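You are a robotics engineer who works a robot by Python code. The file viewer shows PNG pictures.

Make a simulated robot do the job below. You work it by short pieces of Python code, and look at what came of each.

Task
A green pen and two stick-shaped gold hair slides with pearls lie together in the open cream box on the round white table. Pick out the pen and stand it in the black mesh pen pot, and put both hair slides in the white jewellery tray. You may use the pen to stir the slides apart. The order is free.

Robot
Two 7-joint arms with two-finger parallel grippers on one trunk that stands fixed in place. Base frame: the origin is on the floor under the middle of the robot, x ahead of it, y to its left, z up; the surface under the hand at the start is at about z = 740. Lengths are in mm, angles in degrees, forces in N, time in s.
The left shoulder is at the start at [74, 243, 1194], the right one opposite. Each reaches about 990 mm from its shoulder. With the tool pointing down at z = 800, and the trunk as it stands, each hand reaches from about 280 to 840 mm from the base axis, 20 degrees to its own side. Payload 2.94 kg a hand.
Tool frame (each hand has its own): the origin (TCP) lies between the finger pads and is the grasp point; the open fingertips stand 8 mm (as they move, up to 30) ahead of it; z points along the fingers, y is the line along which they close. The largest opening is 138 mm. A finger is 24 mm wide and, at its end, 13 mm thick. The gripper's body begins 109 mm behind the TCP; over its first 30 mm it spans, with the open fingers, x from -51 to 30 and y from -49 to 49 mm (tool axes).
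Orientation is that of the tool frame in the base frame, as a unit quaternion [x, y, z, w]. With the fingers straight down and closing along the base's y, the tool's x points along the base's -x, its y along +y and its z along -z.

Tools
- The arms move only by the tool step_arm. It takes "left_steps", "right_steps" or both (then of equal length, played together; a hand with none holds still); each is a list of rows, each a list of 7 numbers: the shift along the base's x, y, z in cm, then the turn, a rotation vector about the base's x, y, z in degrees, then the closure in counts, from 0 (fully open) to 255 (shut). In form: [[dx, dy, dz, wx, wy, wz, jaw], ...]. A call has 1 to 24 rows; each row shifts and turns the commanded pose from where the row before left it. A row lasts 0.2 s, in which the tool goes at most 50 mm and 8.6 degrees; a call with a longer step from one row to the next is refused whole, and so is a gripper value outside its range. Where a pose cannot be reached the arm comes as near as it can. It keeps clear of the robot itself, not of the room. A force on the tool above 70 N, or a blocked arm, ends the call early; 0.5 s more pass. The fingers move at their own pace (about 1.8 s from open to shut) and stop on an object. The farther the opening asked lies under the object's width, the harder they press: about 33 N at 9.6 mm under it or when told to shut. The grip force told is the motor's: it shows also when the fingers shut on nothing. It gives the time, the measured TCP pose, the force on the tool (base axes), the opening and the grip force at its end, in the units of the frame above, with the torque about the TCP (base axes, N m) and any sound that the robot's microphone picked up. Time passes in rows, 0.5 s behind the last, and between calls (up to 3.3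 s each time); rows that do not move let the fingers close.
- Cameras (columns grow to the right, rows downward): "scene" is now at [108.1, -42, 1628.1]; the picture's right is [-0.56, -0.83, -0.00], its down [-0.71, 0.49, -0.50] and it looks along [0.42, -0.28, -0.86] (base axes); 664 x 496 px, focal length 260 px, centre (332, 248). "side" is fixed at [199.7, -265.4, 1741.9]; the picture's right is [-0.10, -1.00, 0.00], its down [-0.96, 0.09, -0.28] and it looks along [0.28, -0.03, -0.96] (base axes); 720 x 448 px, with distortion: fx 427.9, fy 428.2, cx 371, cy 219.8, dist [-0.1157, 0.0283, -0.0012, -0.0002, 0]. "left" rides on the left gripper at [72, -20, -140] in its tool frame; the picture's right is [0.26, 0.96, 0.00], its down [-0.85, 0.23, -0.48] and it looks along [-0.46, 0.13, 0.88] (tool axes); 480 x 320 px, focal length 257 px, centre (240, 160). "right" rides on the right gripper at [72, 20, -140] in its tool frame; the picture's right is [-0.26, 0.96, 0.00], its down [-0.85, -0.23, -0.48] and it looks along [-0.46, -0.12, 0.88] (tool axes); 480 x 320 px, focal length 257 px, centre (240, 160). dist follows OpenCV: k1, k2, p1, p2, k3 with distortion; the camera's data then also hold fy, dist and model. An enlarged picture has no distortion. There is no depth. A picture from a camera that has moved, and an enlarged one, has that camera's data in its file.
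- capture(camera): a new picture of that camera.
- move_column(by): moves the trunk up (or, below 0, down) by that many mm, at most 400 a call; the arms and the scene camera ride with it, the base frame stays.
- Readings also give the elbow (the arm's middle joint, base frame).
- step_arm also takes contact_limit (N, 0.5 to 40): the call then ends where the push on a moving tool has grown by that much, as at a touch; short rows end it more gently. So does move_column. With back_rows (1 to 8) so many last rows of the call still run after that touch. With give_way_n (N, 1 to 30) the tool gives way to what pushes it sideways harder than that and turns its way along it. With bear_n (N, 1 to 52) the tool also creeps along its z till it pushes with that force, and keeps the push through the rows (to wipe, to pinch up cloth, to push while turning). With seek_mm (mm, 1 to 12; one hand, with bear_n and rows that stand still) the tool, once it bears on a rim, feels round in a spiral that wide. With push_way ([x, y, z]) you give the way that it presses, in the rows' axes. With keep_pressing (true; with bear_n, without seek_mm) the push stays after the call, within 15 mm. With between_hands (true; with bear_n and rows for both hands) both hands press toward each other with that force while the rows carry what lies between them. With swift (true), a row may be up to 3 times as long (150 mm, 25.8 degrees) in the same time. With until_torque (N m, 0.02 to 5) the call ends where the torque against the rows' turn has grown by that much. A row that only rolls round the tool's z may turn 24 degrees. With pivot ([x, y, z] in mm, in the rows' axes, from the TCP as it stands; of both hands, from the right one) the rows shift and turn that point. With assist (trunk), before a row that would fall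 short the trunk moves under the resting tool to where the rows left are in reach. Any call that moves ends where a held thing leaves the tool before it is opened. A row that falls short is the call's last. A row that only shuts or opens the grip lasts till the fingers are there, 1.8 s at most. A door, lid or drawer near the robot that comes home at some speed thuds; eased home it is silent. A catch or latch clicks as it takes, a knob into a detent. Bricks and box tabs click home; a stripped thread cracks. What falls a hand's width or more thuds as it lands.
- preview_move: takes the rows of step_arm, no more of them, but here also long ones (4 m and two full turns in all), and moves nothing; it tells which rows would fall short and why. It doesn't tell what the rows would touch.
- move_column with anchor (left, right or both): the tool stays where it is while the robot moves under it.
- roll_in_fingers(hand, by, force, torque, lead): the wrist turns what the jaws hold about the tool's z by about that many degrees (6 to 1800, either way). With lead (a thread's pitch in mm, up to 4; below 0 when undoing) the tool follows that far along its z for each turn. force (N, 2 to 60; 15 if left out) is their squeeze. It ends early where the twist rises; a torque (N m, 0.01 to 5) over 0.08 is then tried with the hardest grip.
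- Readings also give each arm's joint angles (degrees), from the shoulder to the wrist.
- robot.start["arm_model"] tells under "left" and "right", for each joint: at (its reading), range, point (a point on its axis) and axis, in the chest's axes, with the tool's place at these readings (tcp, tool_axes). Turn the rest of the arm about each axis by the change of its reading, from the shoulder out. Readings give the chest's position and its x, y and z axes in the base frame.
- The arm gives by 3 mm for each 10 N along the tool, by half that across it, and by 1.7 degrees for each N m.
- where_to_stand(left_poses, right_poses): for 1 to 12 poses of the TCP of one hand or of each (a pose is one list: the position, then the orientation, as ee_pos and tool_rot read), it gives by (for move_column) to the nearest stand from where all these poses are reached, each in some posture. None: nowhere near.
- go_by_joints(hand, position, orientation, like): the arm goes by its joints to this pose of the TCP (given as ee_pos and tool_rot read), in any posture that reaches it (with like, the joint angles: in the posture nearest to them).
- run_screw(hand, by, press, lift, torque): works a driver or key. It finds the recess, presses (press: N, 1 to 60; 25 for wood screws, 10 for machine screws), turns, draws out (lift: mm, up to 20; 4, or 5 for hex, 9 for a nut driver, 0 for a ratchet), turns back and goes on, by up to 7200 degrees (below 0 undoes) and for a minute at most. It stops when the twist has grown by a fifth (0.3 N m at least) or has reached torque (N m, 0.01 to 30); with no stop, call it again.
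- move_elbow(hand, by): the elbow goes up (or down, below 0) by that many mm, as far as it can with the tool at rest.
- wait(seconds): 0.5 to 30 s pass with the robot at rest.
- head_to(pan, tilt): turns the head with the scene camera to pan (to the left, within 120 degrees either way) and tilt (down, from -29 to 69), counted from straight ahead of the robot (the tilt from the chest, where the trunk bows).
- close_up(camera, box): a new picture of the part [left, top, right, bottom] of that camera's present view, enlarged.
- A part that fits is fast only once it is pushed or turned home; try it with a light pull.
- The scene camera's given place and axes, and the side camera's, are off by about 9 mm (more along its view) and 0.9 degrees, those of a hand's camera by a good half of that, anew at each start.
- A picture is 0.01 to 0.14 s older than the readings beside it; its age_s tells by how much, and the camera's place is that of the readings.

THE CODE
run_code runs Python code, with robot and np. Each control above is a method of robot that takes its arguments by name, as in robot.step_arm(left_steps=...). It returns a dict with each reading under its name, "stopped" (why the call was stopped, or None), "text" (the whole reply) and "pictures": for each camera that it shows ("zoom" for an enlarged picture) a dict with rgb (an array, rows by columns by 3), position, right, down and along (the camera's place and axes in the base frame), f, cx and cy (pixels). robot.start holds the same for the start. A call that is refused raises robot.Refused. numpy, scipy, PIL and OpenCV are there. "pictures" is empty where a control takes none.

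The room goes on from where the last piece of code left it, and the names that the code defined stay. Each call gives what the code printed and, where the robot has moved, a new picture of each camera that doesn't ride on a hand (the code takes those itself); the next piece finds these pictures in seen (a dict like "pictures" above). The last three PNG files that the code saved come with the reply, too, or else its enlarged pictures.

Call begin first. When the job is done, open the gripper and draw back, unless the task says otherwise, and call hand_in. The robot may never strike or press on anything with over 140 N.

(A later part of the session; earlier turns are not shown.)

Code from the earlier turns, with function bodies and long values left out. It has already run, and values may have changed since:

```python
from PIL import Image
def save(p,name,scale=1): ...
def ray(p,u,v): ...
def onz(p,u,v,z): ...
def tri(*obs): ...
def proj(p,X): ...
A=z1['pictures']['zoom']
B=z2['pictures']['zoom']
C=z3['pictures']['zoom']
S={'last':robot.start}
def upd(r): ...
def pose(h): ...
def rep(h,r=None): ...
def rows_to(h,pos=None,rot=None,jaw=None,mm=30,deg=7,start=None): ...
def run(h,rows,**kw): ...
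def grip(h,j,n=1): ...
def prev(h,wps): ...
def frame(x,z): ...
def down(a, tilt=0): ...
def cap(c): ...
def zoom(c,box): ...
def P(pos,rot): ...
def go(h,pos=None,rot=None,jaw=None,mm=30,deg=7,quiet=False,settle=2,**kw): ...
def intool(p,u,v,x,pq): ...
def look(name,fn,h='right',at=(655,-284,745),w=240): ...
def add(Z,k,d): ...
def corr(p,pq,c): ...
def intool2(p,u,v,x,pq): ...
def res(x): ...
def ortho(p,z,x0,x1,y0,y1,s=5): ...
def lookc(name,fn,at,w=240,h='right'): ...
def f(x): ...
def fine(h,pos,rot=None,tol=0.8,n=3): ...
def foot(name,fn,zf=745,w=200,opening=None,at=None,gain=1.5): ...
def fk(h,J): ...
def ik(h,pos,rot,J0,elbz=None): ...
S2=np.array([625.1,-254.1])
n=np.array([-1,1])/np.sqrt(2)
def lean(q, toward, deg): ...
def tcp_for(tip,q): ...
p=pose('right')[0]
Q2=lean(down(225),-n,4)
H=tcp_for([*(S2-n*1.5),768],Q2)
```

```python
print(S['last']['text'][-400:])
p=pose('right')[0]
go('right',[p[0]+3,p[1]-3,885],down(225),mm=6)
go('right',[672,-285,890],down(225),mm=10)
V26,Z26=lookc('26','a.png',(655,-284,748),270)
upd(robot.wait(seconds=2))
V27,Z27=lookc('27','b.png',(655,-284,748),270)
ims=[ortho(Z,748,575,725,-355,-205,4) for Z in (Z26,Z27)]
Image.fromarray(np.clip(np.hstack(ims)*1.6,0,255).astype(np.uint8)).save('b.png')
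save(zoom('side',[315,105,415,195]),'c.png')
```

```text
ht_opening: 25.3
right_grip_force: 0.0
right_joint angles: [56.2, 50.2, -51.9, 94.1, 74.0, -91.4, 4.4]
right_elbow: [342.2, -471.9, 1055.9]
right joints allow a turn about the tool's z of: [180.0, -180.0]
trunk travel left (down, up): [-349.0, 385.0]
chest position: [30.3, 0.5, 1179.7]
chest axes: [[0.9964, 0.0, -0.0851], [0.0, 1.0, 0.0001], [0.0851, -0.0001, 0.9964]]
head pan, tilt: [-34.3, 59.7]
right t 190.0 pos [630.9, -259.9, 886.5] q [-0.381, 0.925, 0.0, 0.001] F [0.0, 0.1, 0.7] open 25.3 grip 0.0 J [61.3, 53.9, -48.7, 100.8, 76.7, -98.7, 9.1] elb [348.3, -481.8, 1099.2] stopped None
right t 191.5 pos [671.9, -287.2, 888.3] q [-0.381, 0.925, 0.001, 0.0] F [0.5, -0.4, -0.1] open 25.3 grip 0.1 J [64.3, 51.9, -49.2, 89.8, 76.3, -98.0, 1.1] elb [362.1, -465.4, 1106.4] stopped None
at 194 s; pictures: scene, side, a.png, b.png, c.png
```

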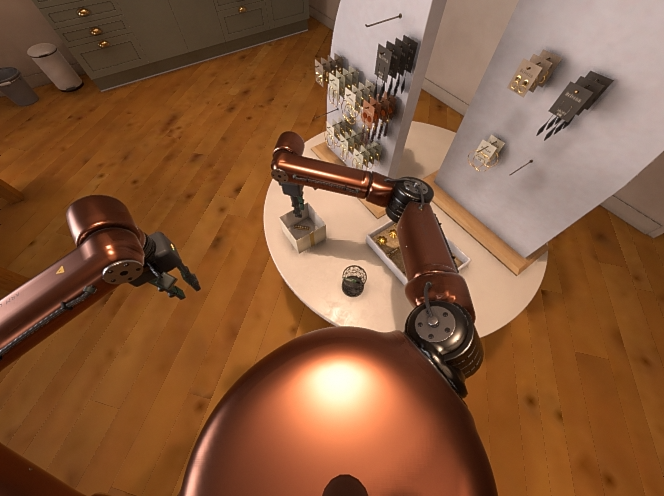

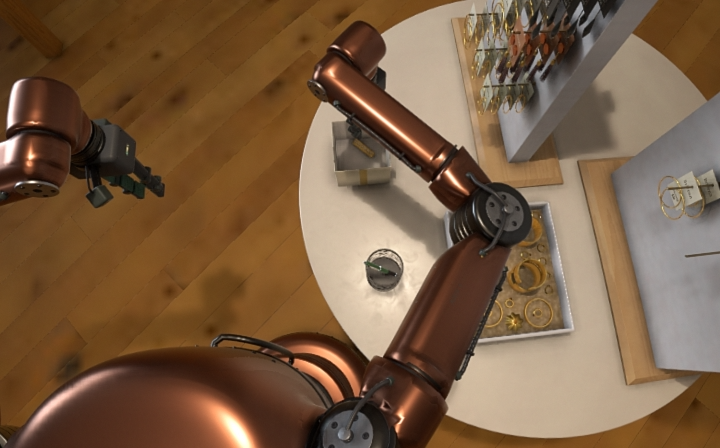

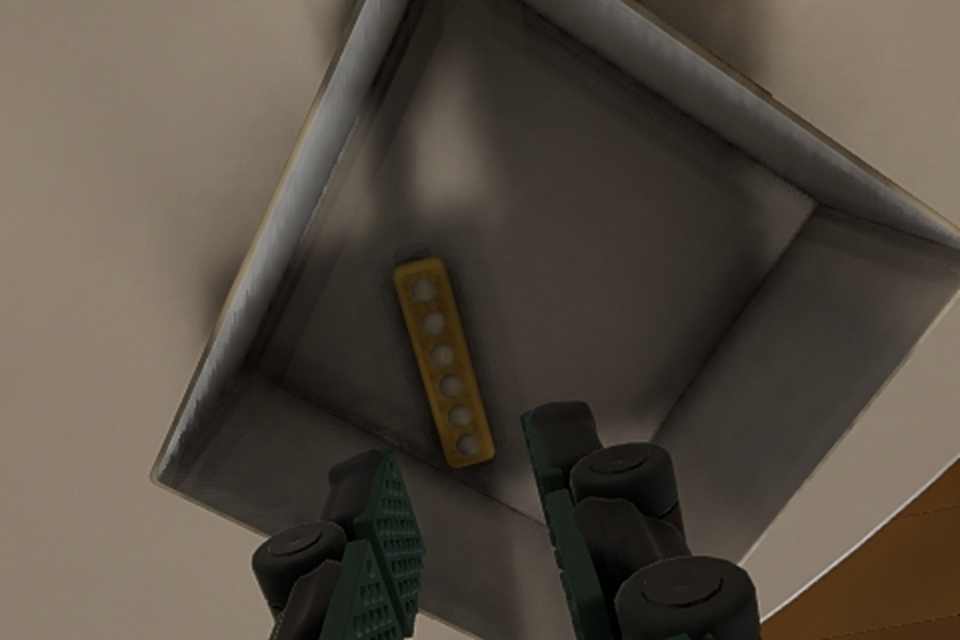

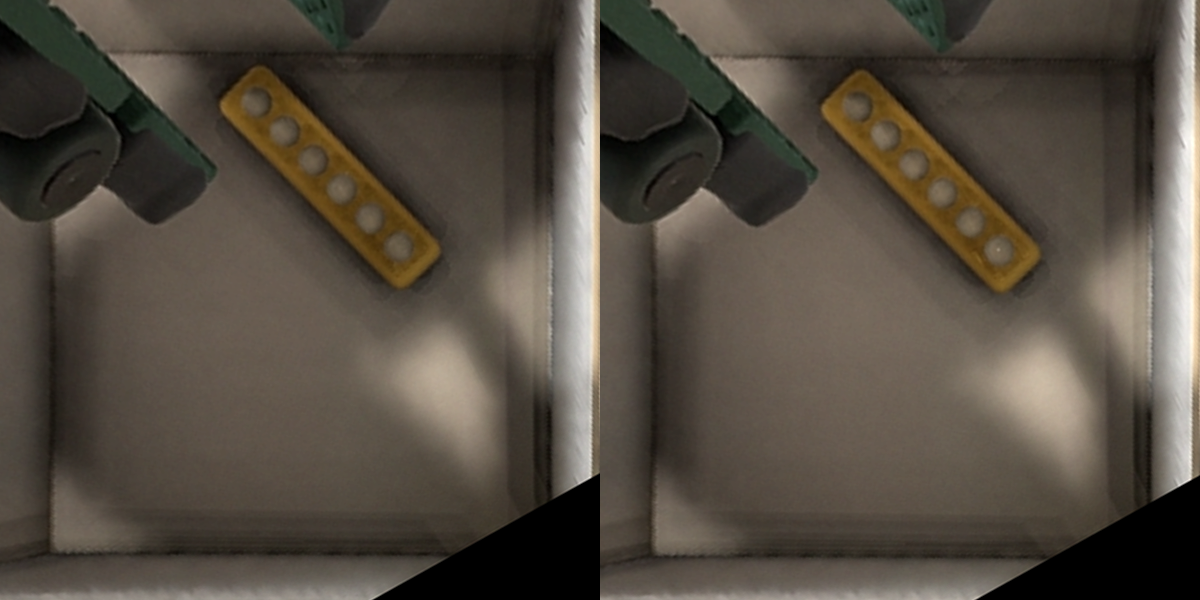

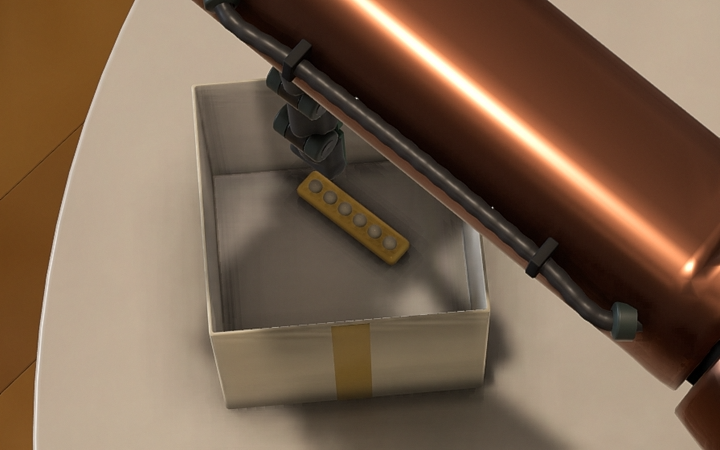

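```python
S2=np.array([674.0,-293.7])
Q2=lean(down(225),n,2)
H=tcp_for([*(S2+n*0.5),852],Q2)
go('right',H,Q2,mm=4); fine('right',H,Q2)
V,Z=foot('28','a.png',748)
H=tcp_for([*(S2+n*0.3),768],Q2)
go('right',H,Q2,mm=4,contact_limit=3)
if not S['last']['stopped']: fine('right',H,Q2)
V,Z=foot('29','b.png',748,w=200,gain=1.7)
```

```text
right t 194.6 pos [673.0, -290.9, 879.6] q [-0.384, 0.923, -0.017, 0.008] F [1.2, 0.1, 0.1] open 25.3 grip 0.0 J [63.4, 52.2, -50.2, 91.2, 73.7, -96.8, 1.3] elb [358.7, -469.6, 1100.0] stopped None
right t 196.0 pos [672.7, -292.2, 880.4] q [-0.381, 0.924, -0.015, 0.006] F [0.5, -0.2, -0.1] open 25.3 grip 0.0 J [63.4, 52.3, -50.0, 90.7, 74.2, -97.0, 1.4] elb [359.8, -468.8, 1101.8] stopped None
right t 200.8 pos [672.1, -293.1, 798.3] q [-0.384, 0.923, -0.014, 0.005] F [0.0, -0.3, 0.3] open 25.3 grip 0.0 J [58.3, 48.9, -53.0, 86.7, 68.8, -90.1, -1.0] elb [352.7, -462.0, 1063.9] stopped None
right t 201.7 pos [673.0, -292.5, 796.1] q [-0.38, 0.925, -0.018, 0.007] F [-0.2, 0.3, 0.0] open 25.3 grip 0.0 J [58.1, 48.8, -53.2, 86.9, 68.1, -89.8, -0.3] elb [353.7, -460.0, 1060.6] stopped None
at 202 s; pictures: scene, side, a.png, b.png
```

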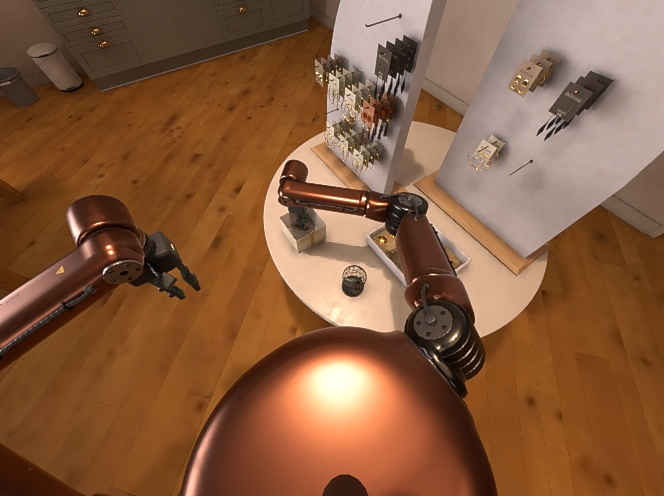

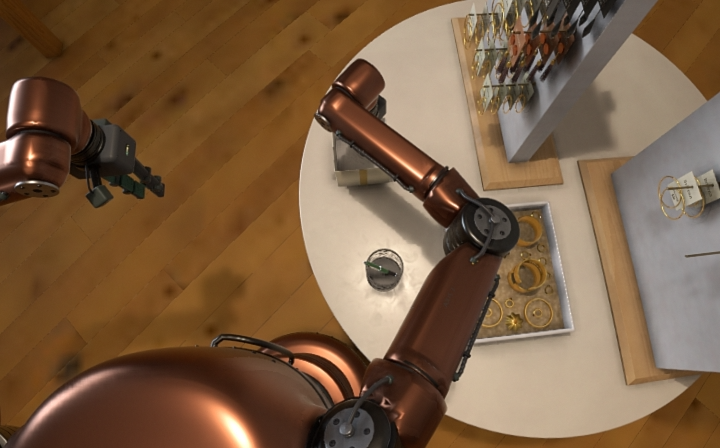

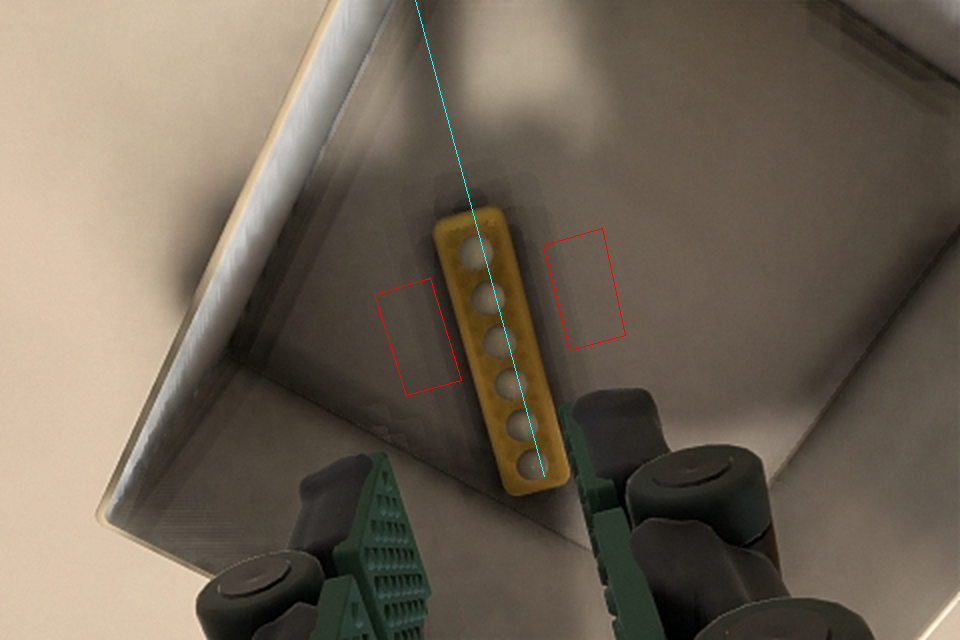

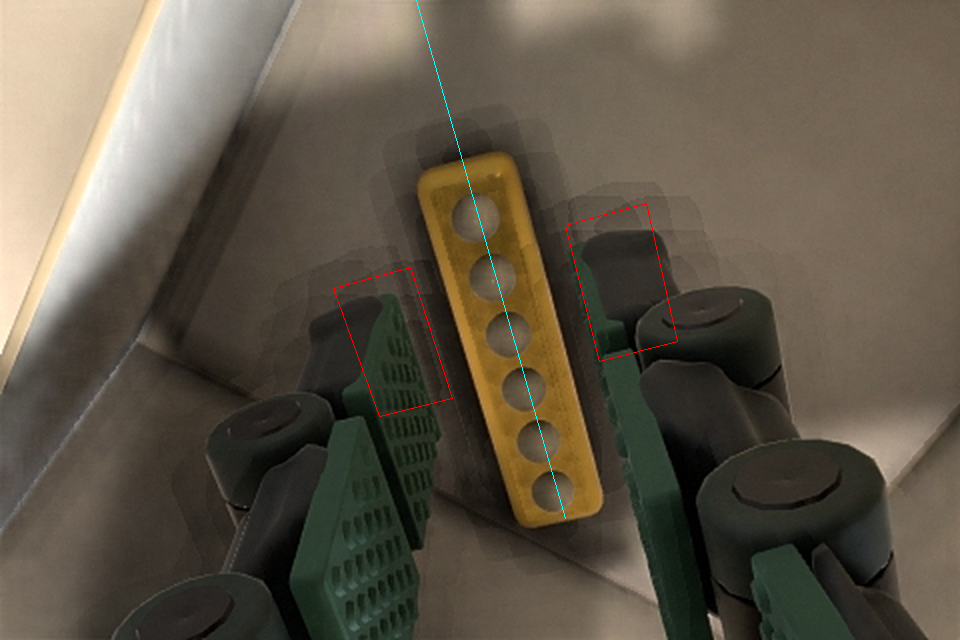

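```python
Q2=lean(down(224),n,1.5)
H=tcp_for([*(S2+n*0.5+[-.5,-.5]),752],Q2)
go('right',H,Q2,mm=1.5,contact_limit=2.5)
if not S['last']['stopped']:
    r=run('right',[[0,0,-0.08,0,0,0,209]]*16,contact_limit=2.5); rep('right')
V,Z=foot('30','a.png',748,w=200,gain=1.7)
```

```text
right t 204.5 pos [674.4, -293.2, 779.4] q [-0.378, 0.926, -0.011, 0.009] F [-0.2, 0.3, -0.7] open 25.3 grip 0.1 J [57.9, 48.4, -54.4, 85.4, 68.5, -87.7, -0.5] elb [351.6, -455.6, 1056.3] stopped None
right t 207.2 pos [673.5, -293.5, 772.7] q [-0.377, 0.926, -0.011, 0.007] F [-0.3, 0.0, 1.0] open 25.3 grip 0.0 J [57.5, 48.2, -54.5, 84.8, 68.2, -87.2, -0.9] elb [353.5, -455.7, 1054.4] stopped stopped in row 11 (right hand): the force on the tool changed by as much as was asked; the commanded pose now lies on the row's line, as far along as the tool got
at 207 s; pictures: scene, side, a.png
```

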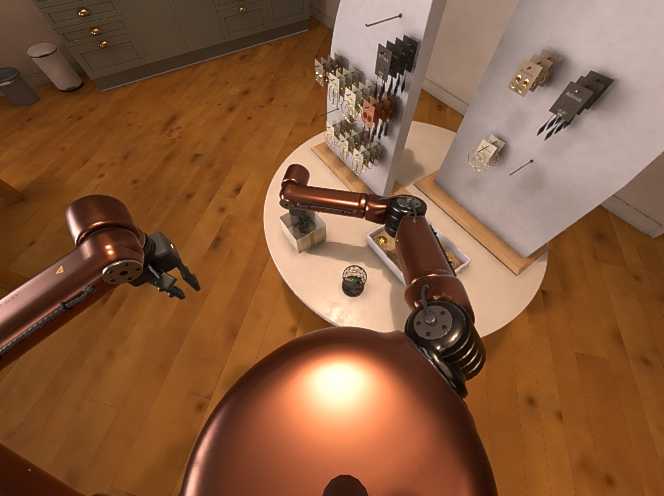

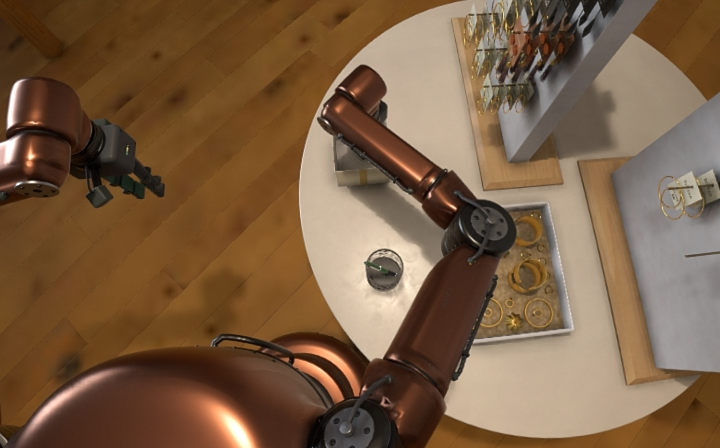

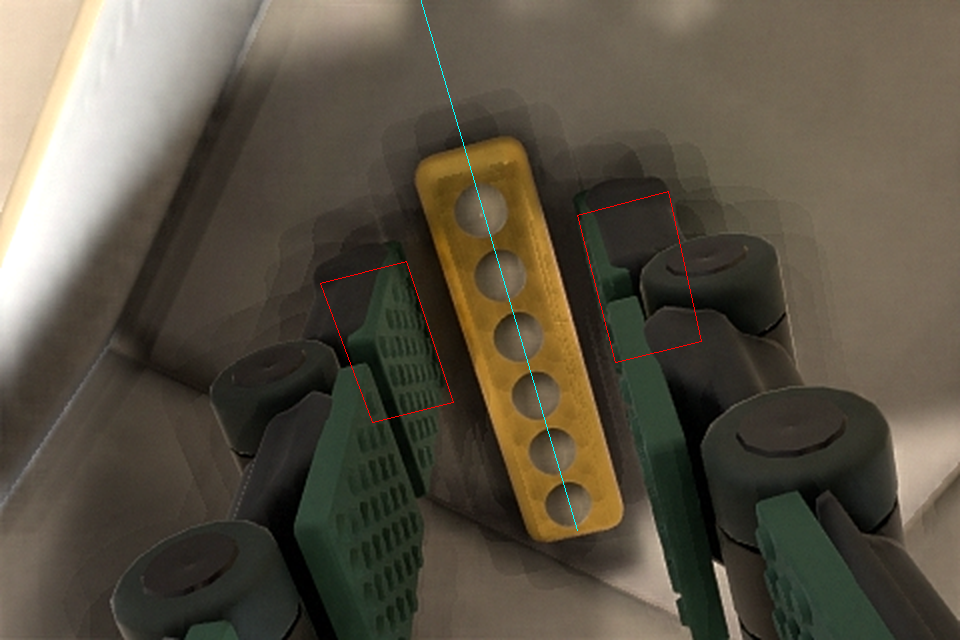

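```python
run('right',[[0,0,0.07,0,0,0,209],[0,0,0,0,0,0,209]])
grip('right',239,3)
run('right',[[0,0,0.15,0,0,0,239]]*2+[[-0.07,0,0.2,0,0,0,239]]*10+[[0,0,0,0,0,0,239]]*2); rep('right')
V,Z=foot('31','a.png',770,w=200,gain=1.7)
if 14<S['last']['right_opening']<18:
    go('right',[655,-288,900],down(225),mm=8)
    V,Z=foot('32','b.png',875,w=400,gain=1.5)
```

```text
right t 208.8 pos [673.5, -294.6, 775.5] q [-0.377, 0.926, -0.011, 0.007] F [-0.1, 0.7, 0.6] open 16.1 grip 21.7 J [57.6, 48.2, -54.5, 84.9, 68.2, -87.3, -0.9] elb [347.5, -456.2, 1056.4] stopped None
right t 211.7 pos [667.2, -292.9, 797.5] q [-0.377, 0.926, -0.011, 0.007] F [0.7, -0.3, -0.9] open 16.1 grip 21.5 J [58.0, 50.0, -53.2, 88.3, 69.5, -89.6, 0.7] elb [348.9, -465.8, 1061.6] stopped None
right t 214.8 pos [656.8, -288.8, 901.1] q [-0.381, 0.924, 0.003, 0.001] F [0.7, -0.4, 0.8] open 16.1 grip 22.2 J [63.4, 54.3, -47.7, 94.3, 77.8, -99.5, 3.1] elb [356.7, -478.9, 1107.5] stopped None
at 215 s; pictures: scene, side, a.png, b.png
```

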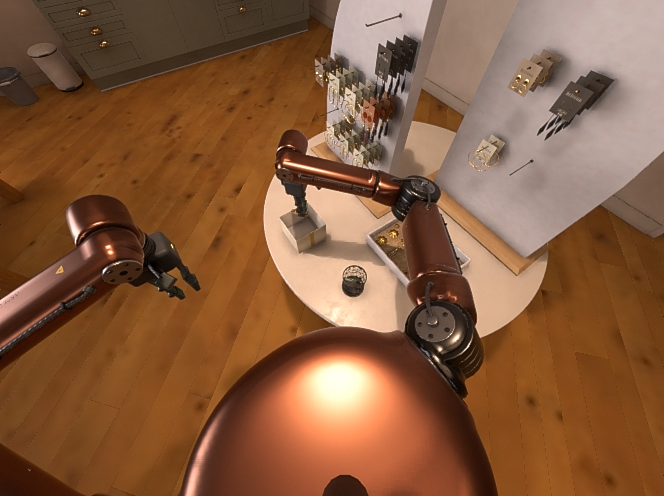

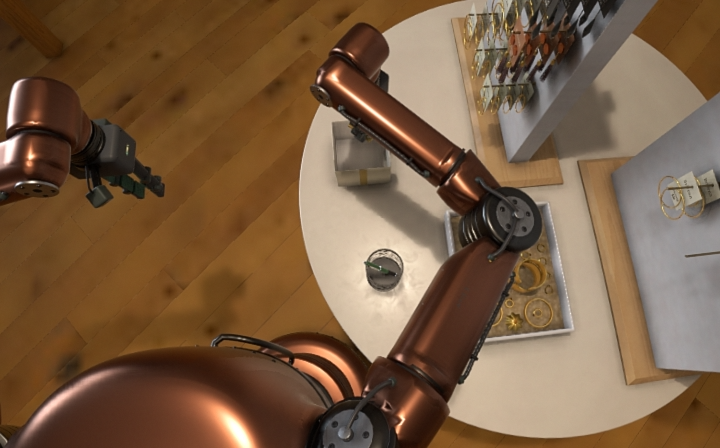

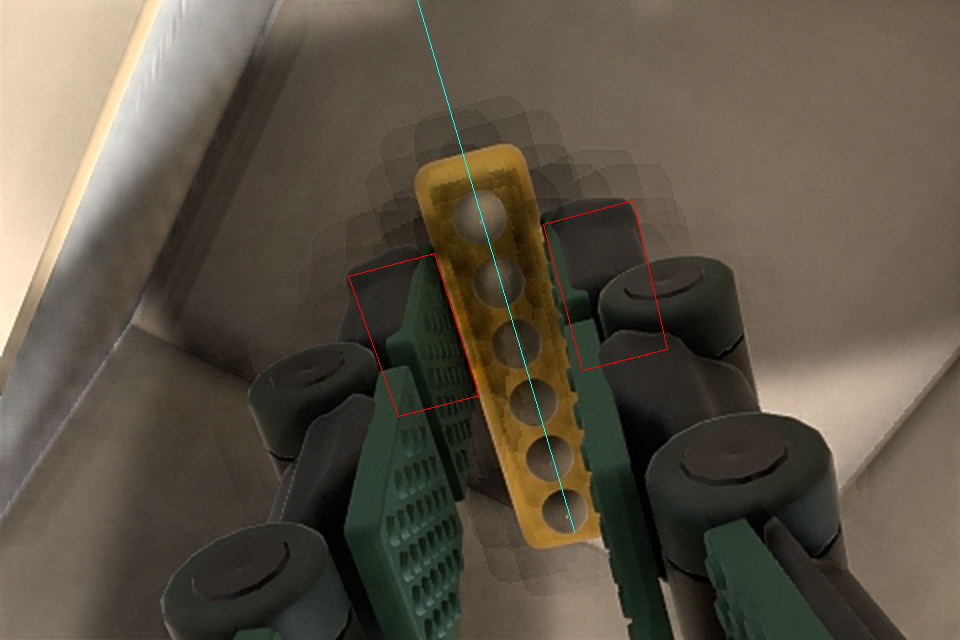

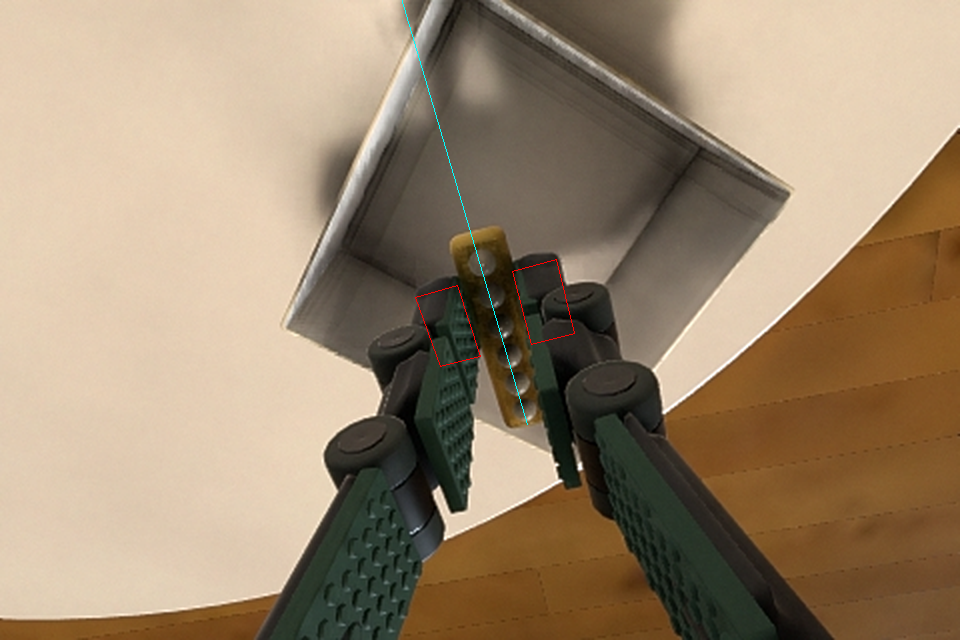

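```python
prev('right',[([520,-400,920],down(245)),([333,-537,880],down(270)),([333,-537,775],down(270))])
go('right',[520,-400,920],down(245),mm=15,deg=4)
go('right',[333,-537,880],down(270),mm=15,deg=4)
go('right',[333,-537,835],down(270),mm=6)
fine('right',np.array([333,-537,835.]),down(270))
V,Z=foot('33','a.png',752,w=420,gain=1.3,opening=26)
```

```text
every row is in reach
right t 217.7 pos [516.3, -399.4, 920.4] q [-0.537, 0.843, -0.002, 0.0] F [-0.8, 0.2, -0.1] open 16.1 grip 21.8 J [46.6, 81.4, -38.2, 120.2, 88.0, -92.4, -16.5] elb [213.4, -593.1, 1164.2] stopped None
right t 221.5 pos [334.8, -537.5, 878.7] q [0.708, -0.707, 0.003, 0.0] F [-0.4, -0.6, 0.0] open 16.1 grip 22.1 J [19.8, 124.7, -47.5, 134.5, 97.5, -46.1, -61.6] elb [63.9, -567.7, 1371.3] stopped None
right t 223.6 pos [334.1, -536.7, 837.3] q [0.707, -0.707, -0.001, -0.001] F [0.3, -0.4, 0.7] open 16.1 grip 21.7 J [16.5, 119.0, -48.9, 133.1, 89.8, -44.7, -57.7] elb [74.9, -586.7, 1337.5] stopped None
right t 226.0 pos [333.4, -535.8, 835.6] q [-0.705, 0.71, 0.003, -0.003] F [-0.1, -0.3, -0.2] open 16.1 grip 21.5 J [16.3, 118.6, -48.7, 133.3, 89.0, -45.4, -56.4] elb [78.3, -589.2, 1334.3] stopped None
at 226 s; pictures: scene, side, a.png
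```

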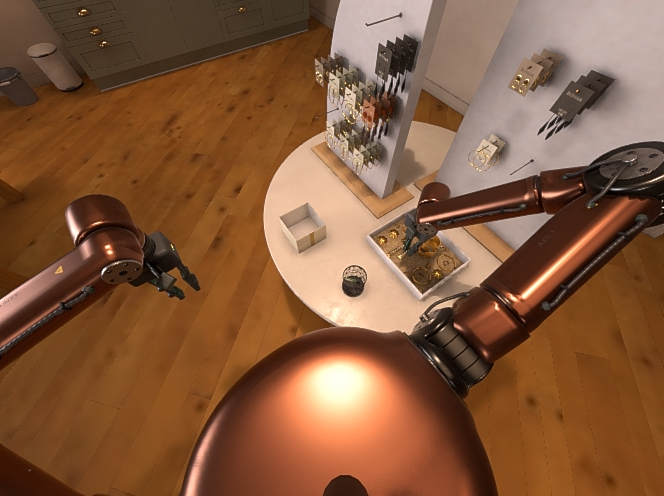

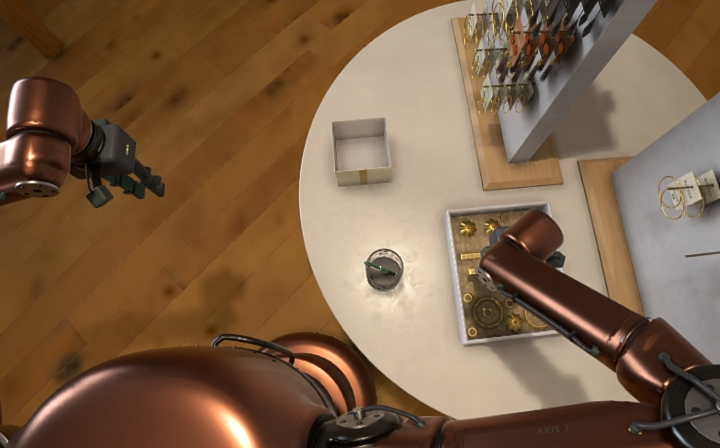

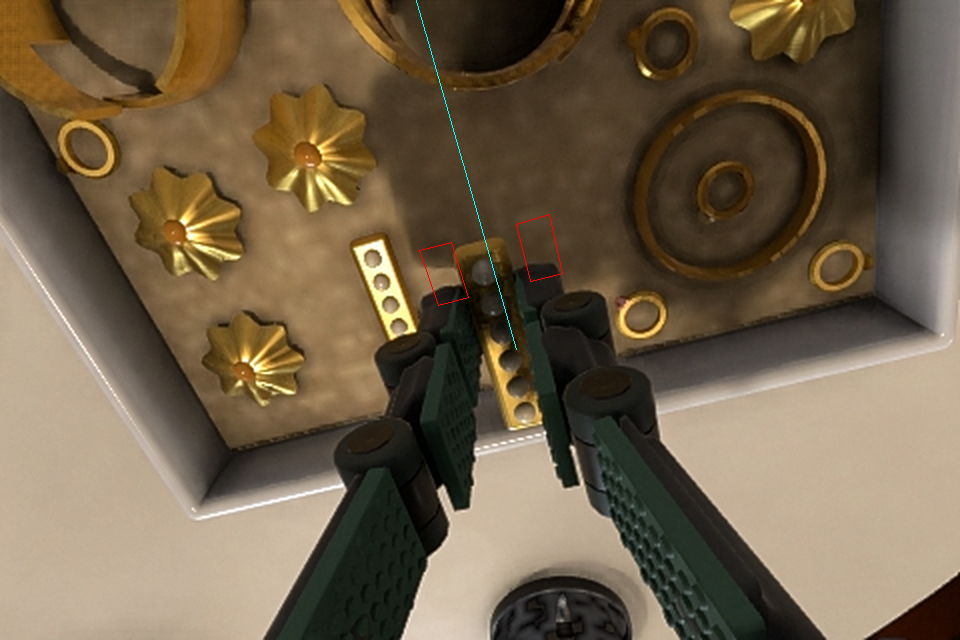

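```python
go('right',[333,-537,792],down(270),mm=3,contact_limit=2.5)
if not S['last']['stopped']:
    r=run('right',[[0,0,-0.1,0,0,0,239]]*24,contact_limit=2.5); rep('right')
V,Z=foot('34','a.png',752,w=360,gain=1.4,opening=26)
```

```text
right t 229.6 pos [332.1, -536.6, 792.4] q [0.708, -0.706, 0.002, -0.002] F [1.0, 1.1, -0.4] open 16.1 grip 21.8 J [13.3, 113.0, -50.6, 131.2, 80.4, -43.7, -53.0] elb [83.1, -604.0, 1299.9] stopped None
right t 232.9 pos [331.6, -537.1, 778.3] q [0.708, -0.706, 0.001, -0.003] F [0.1, -0.1, 0.9] open 16.1 grip 22.2 J [12.6, 111.0, -51.0, 130.3, 78.0, -43.7, -52.1] elb [86.9, -608.1, 1289.2] stopped stopped in row 14 (right hand): the force on the tool changed by as much as was asked; the commanded pose now lies on the row's line, as far along as the tool got
at 233 s; pictures: scene, side, a.png
```

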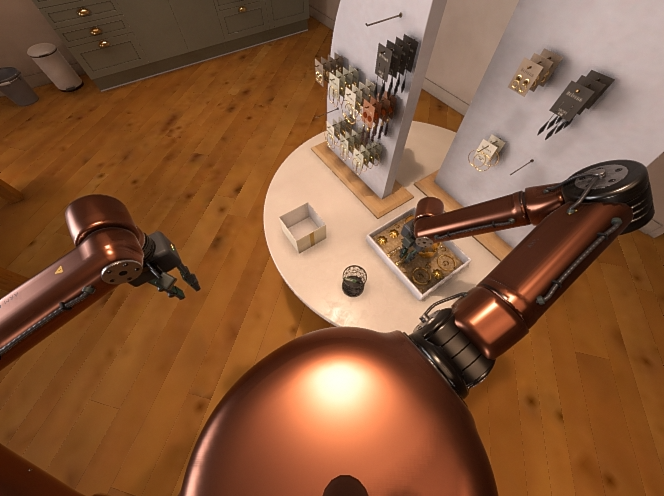

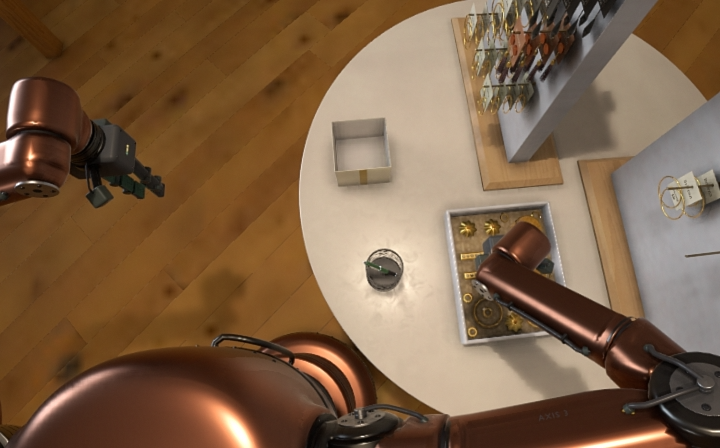

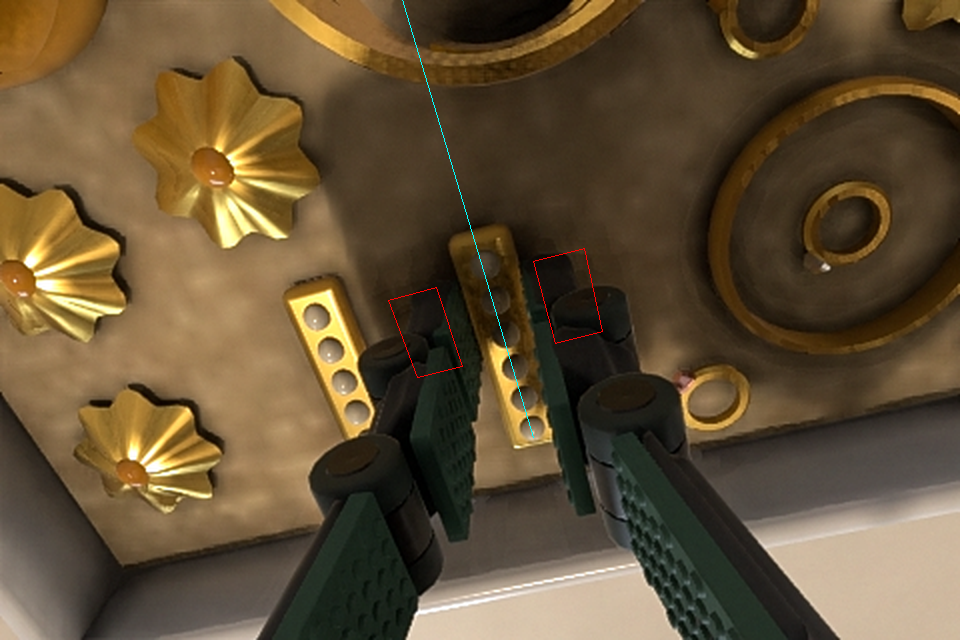

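```python
run('right',[[0,0,0,0,0,0,j] for j in (230,222,215,209,209)]); rep('right')
p=pose('right')[0]
go('right',p+[0,0,20],down(270),mm=3,quiet=True)
go('right',p+[10,0,110],down(270),mm=12)
V,Z=lookc('35','a.png',(355,-530,750),360)
prev('right',[([420,-500,1000],down(225)),([395,-552,1040],down(180))])
go('right',[420,-500,1000],down(225),mm=20,deg=5)
go('right',[395,-552,1040],down(180),mm=20,deg=5)
grip('right',0,2); grip('left',0,2)
upd(robot.wait(seconds=3))
n1=zoom('side',[315,105,415,195]);n2=zoom('side',[420,190,600,360]);n3=zoom('scene',[260,185,400,310])
Image.fromarray(np.vstack([np.hstack([A['rgb'],n1['rgb']]),np.hstack([B['rgb'],n2['rgb']])]).astype(np.uint8)).save('b.png')
Image.fromarray(np.hstack([C['rgb'],n3['rgb']]).astype(np.uint8)).save('c.png')
```

```text
right t 234.2 pos [333.8, -536.8, 777.6] q [0.708, -0.706, 0.0, 0.0] F [0.1, 0.4, 0.3] open 24.6 grip 0.0 J [12.8, 110.6, -50.8, 130.2, 78.0, -44.5, -52.0] elb [86.9, -608.0, 1288.5] stopped None
right t 238.4 pos [345.7, -536.6, 887.2] q [0.708, -0.706, 0.0, 0.001] F [-0.2, -0.4, -0.3] open 24.6 grip 0.0 J [20.3, 123.7, -45.3, 133.2, 99.7, -48.7, -62.5] elb [66.6, -570.7, 1367.8] stopped None
every row is in reach
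right t 241.3 pos [418.2, -499.6, 1002.6] q [-0.382, 0.924, -0.003, 0.003] F [0.0, -0.9, -0.4] open 24.6 grip 0.0 J [26.5, 116.7, -23.7, 125.7, 110.7, -74.3, -14.5] elb [77.0, -585.4, 1344.1] stopped None
right t 243.7 pos [394.9, -551.0, 1038.9] q [-0.001, 1.0, 0.001, -0.001] F [-0.6, 0.5, 0.2] open 24.6 grip 0.0 J [26.4, 128.1, -29.0, 120.1, 121.5, -70.2, 15.6] elb [50.2, -553.0, 1398.0] stopped None
right t 245.6 pos [394.7, -551.4, 1038.8] q [0.001, 1.0, 0.002, -0.002] F [0.1, 0.1, -0.4] open 138.0 grip 0.1 J [26.4, 128.0, -28.9, 120.0, 121.5, -70.4, 15.6] elb [54.9, -555.5, 1397.1] stopped None
left t 247.6 pos [502.0, 118.9, 1046.2] q [0.0, 1.0, 0.002, -0.001] F [-0.6, -0.5, 0.1] open 137.7 grip 0.1 J [86.4, 56.4, -55.1, 122.9, 102.7, -101.3, 86.5] elb [385.6, 448.7, 1229.4] stopped None
at 251 s; pictures: scene, side, a.png, b.png, c.png
```

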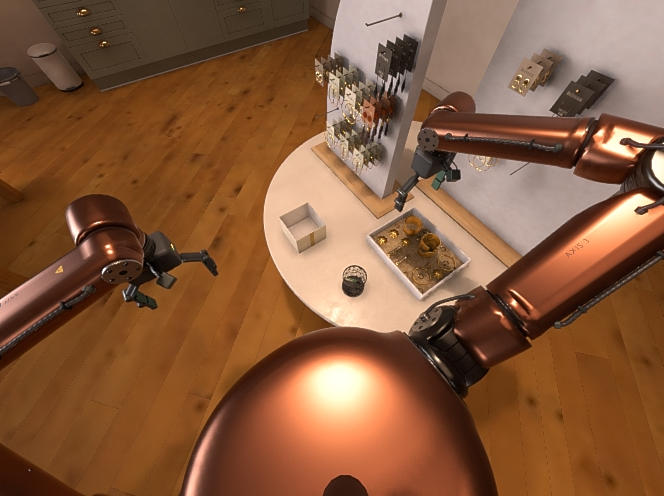

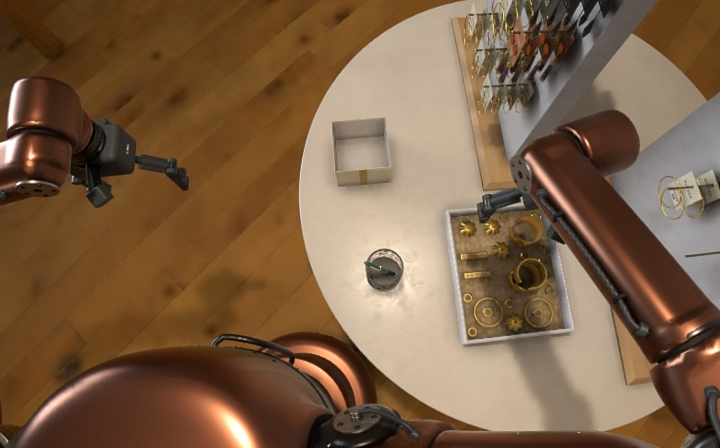

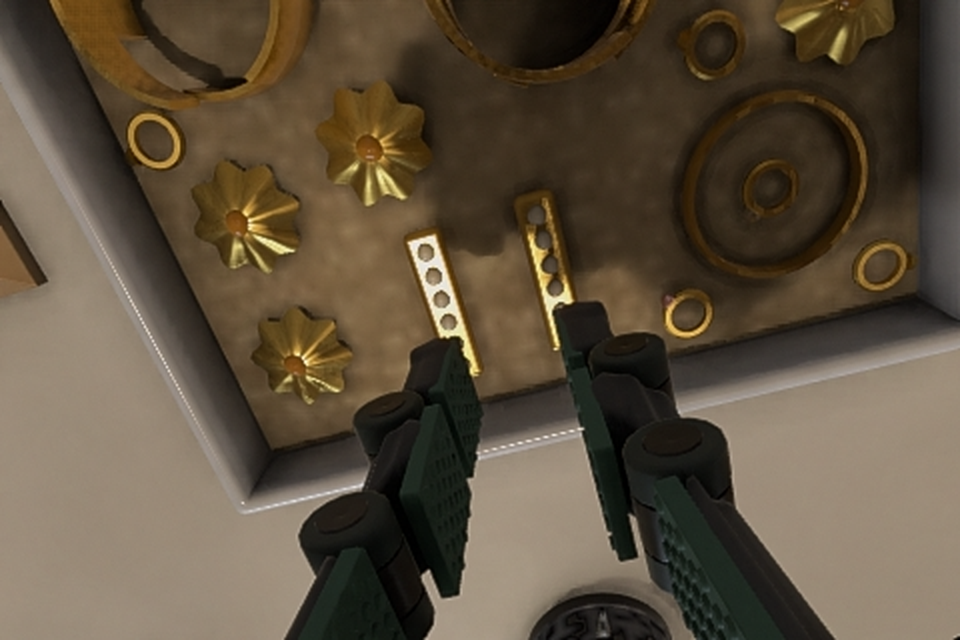

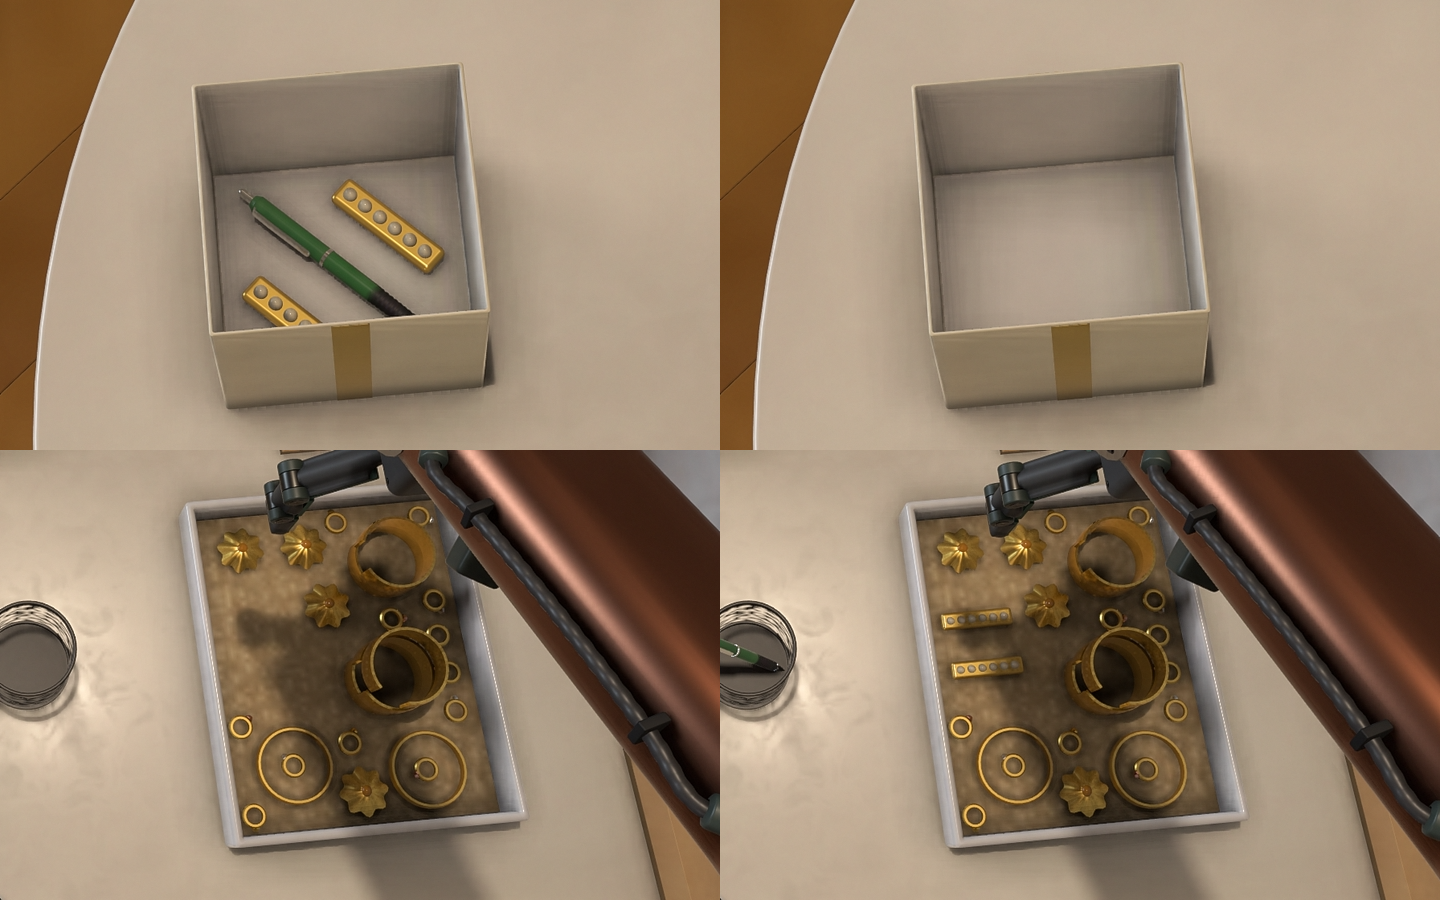

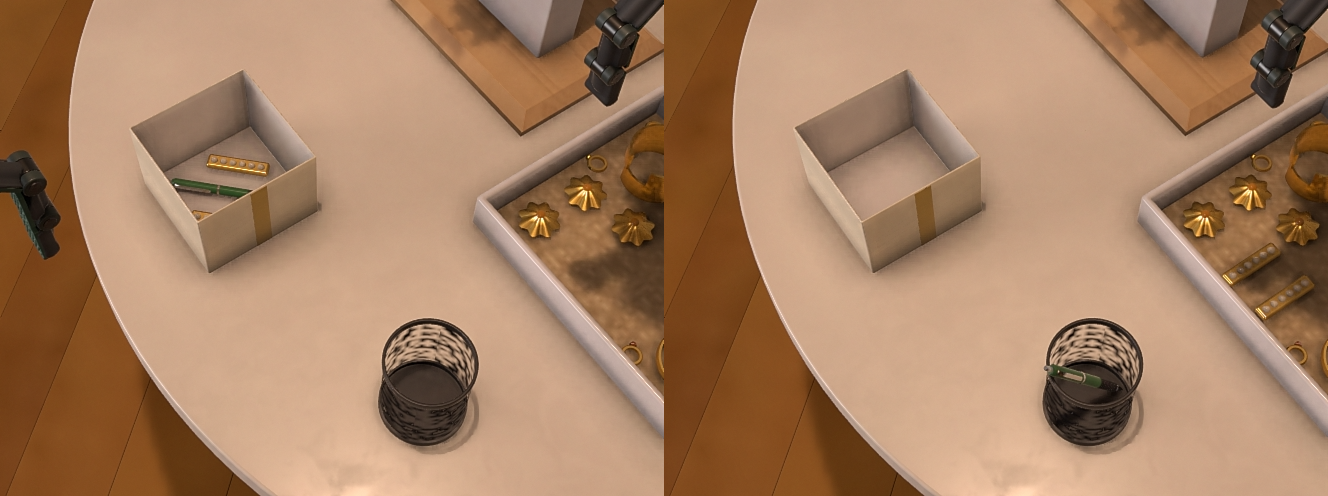

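Request:
hand_in()

```text
Handed in.
```

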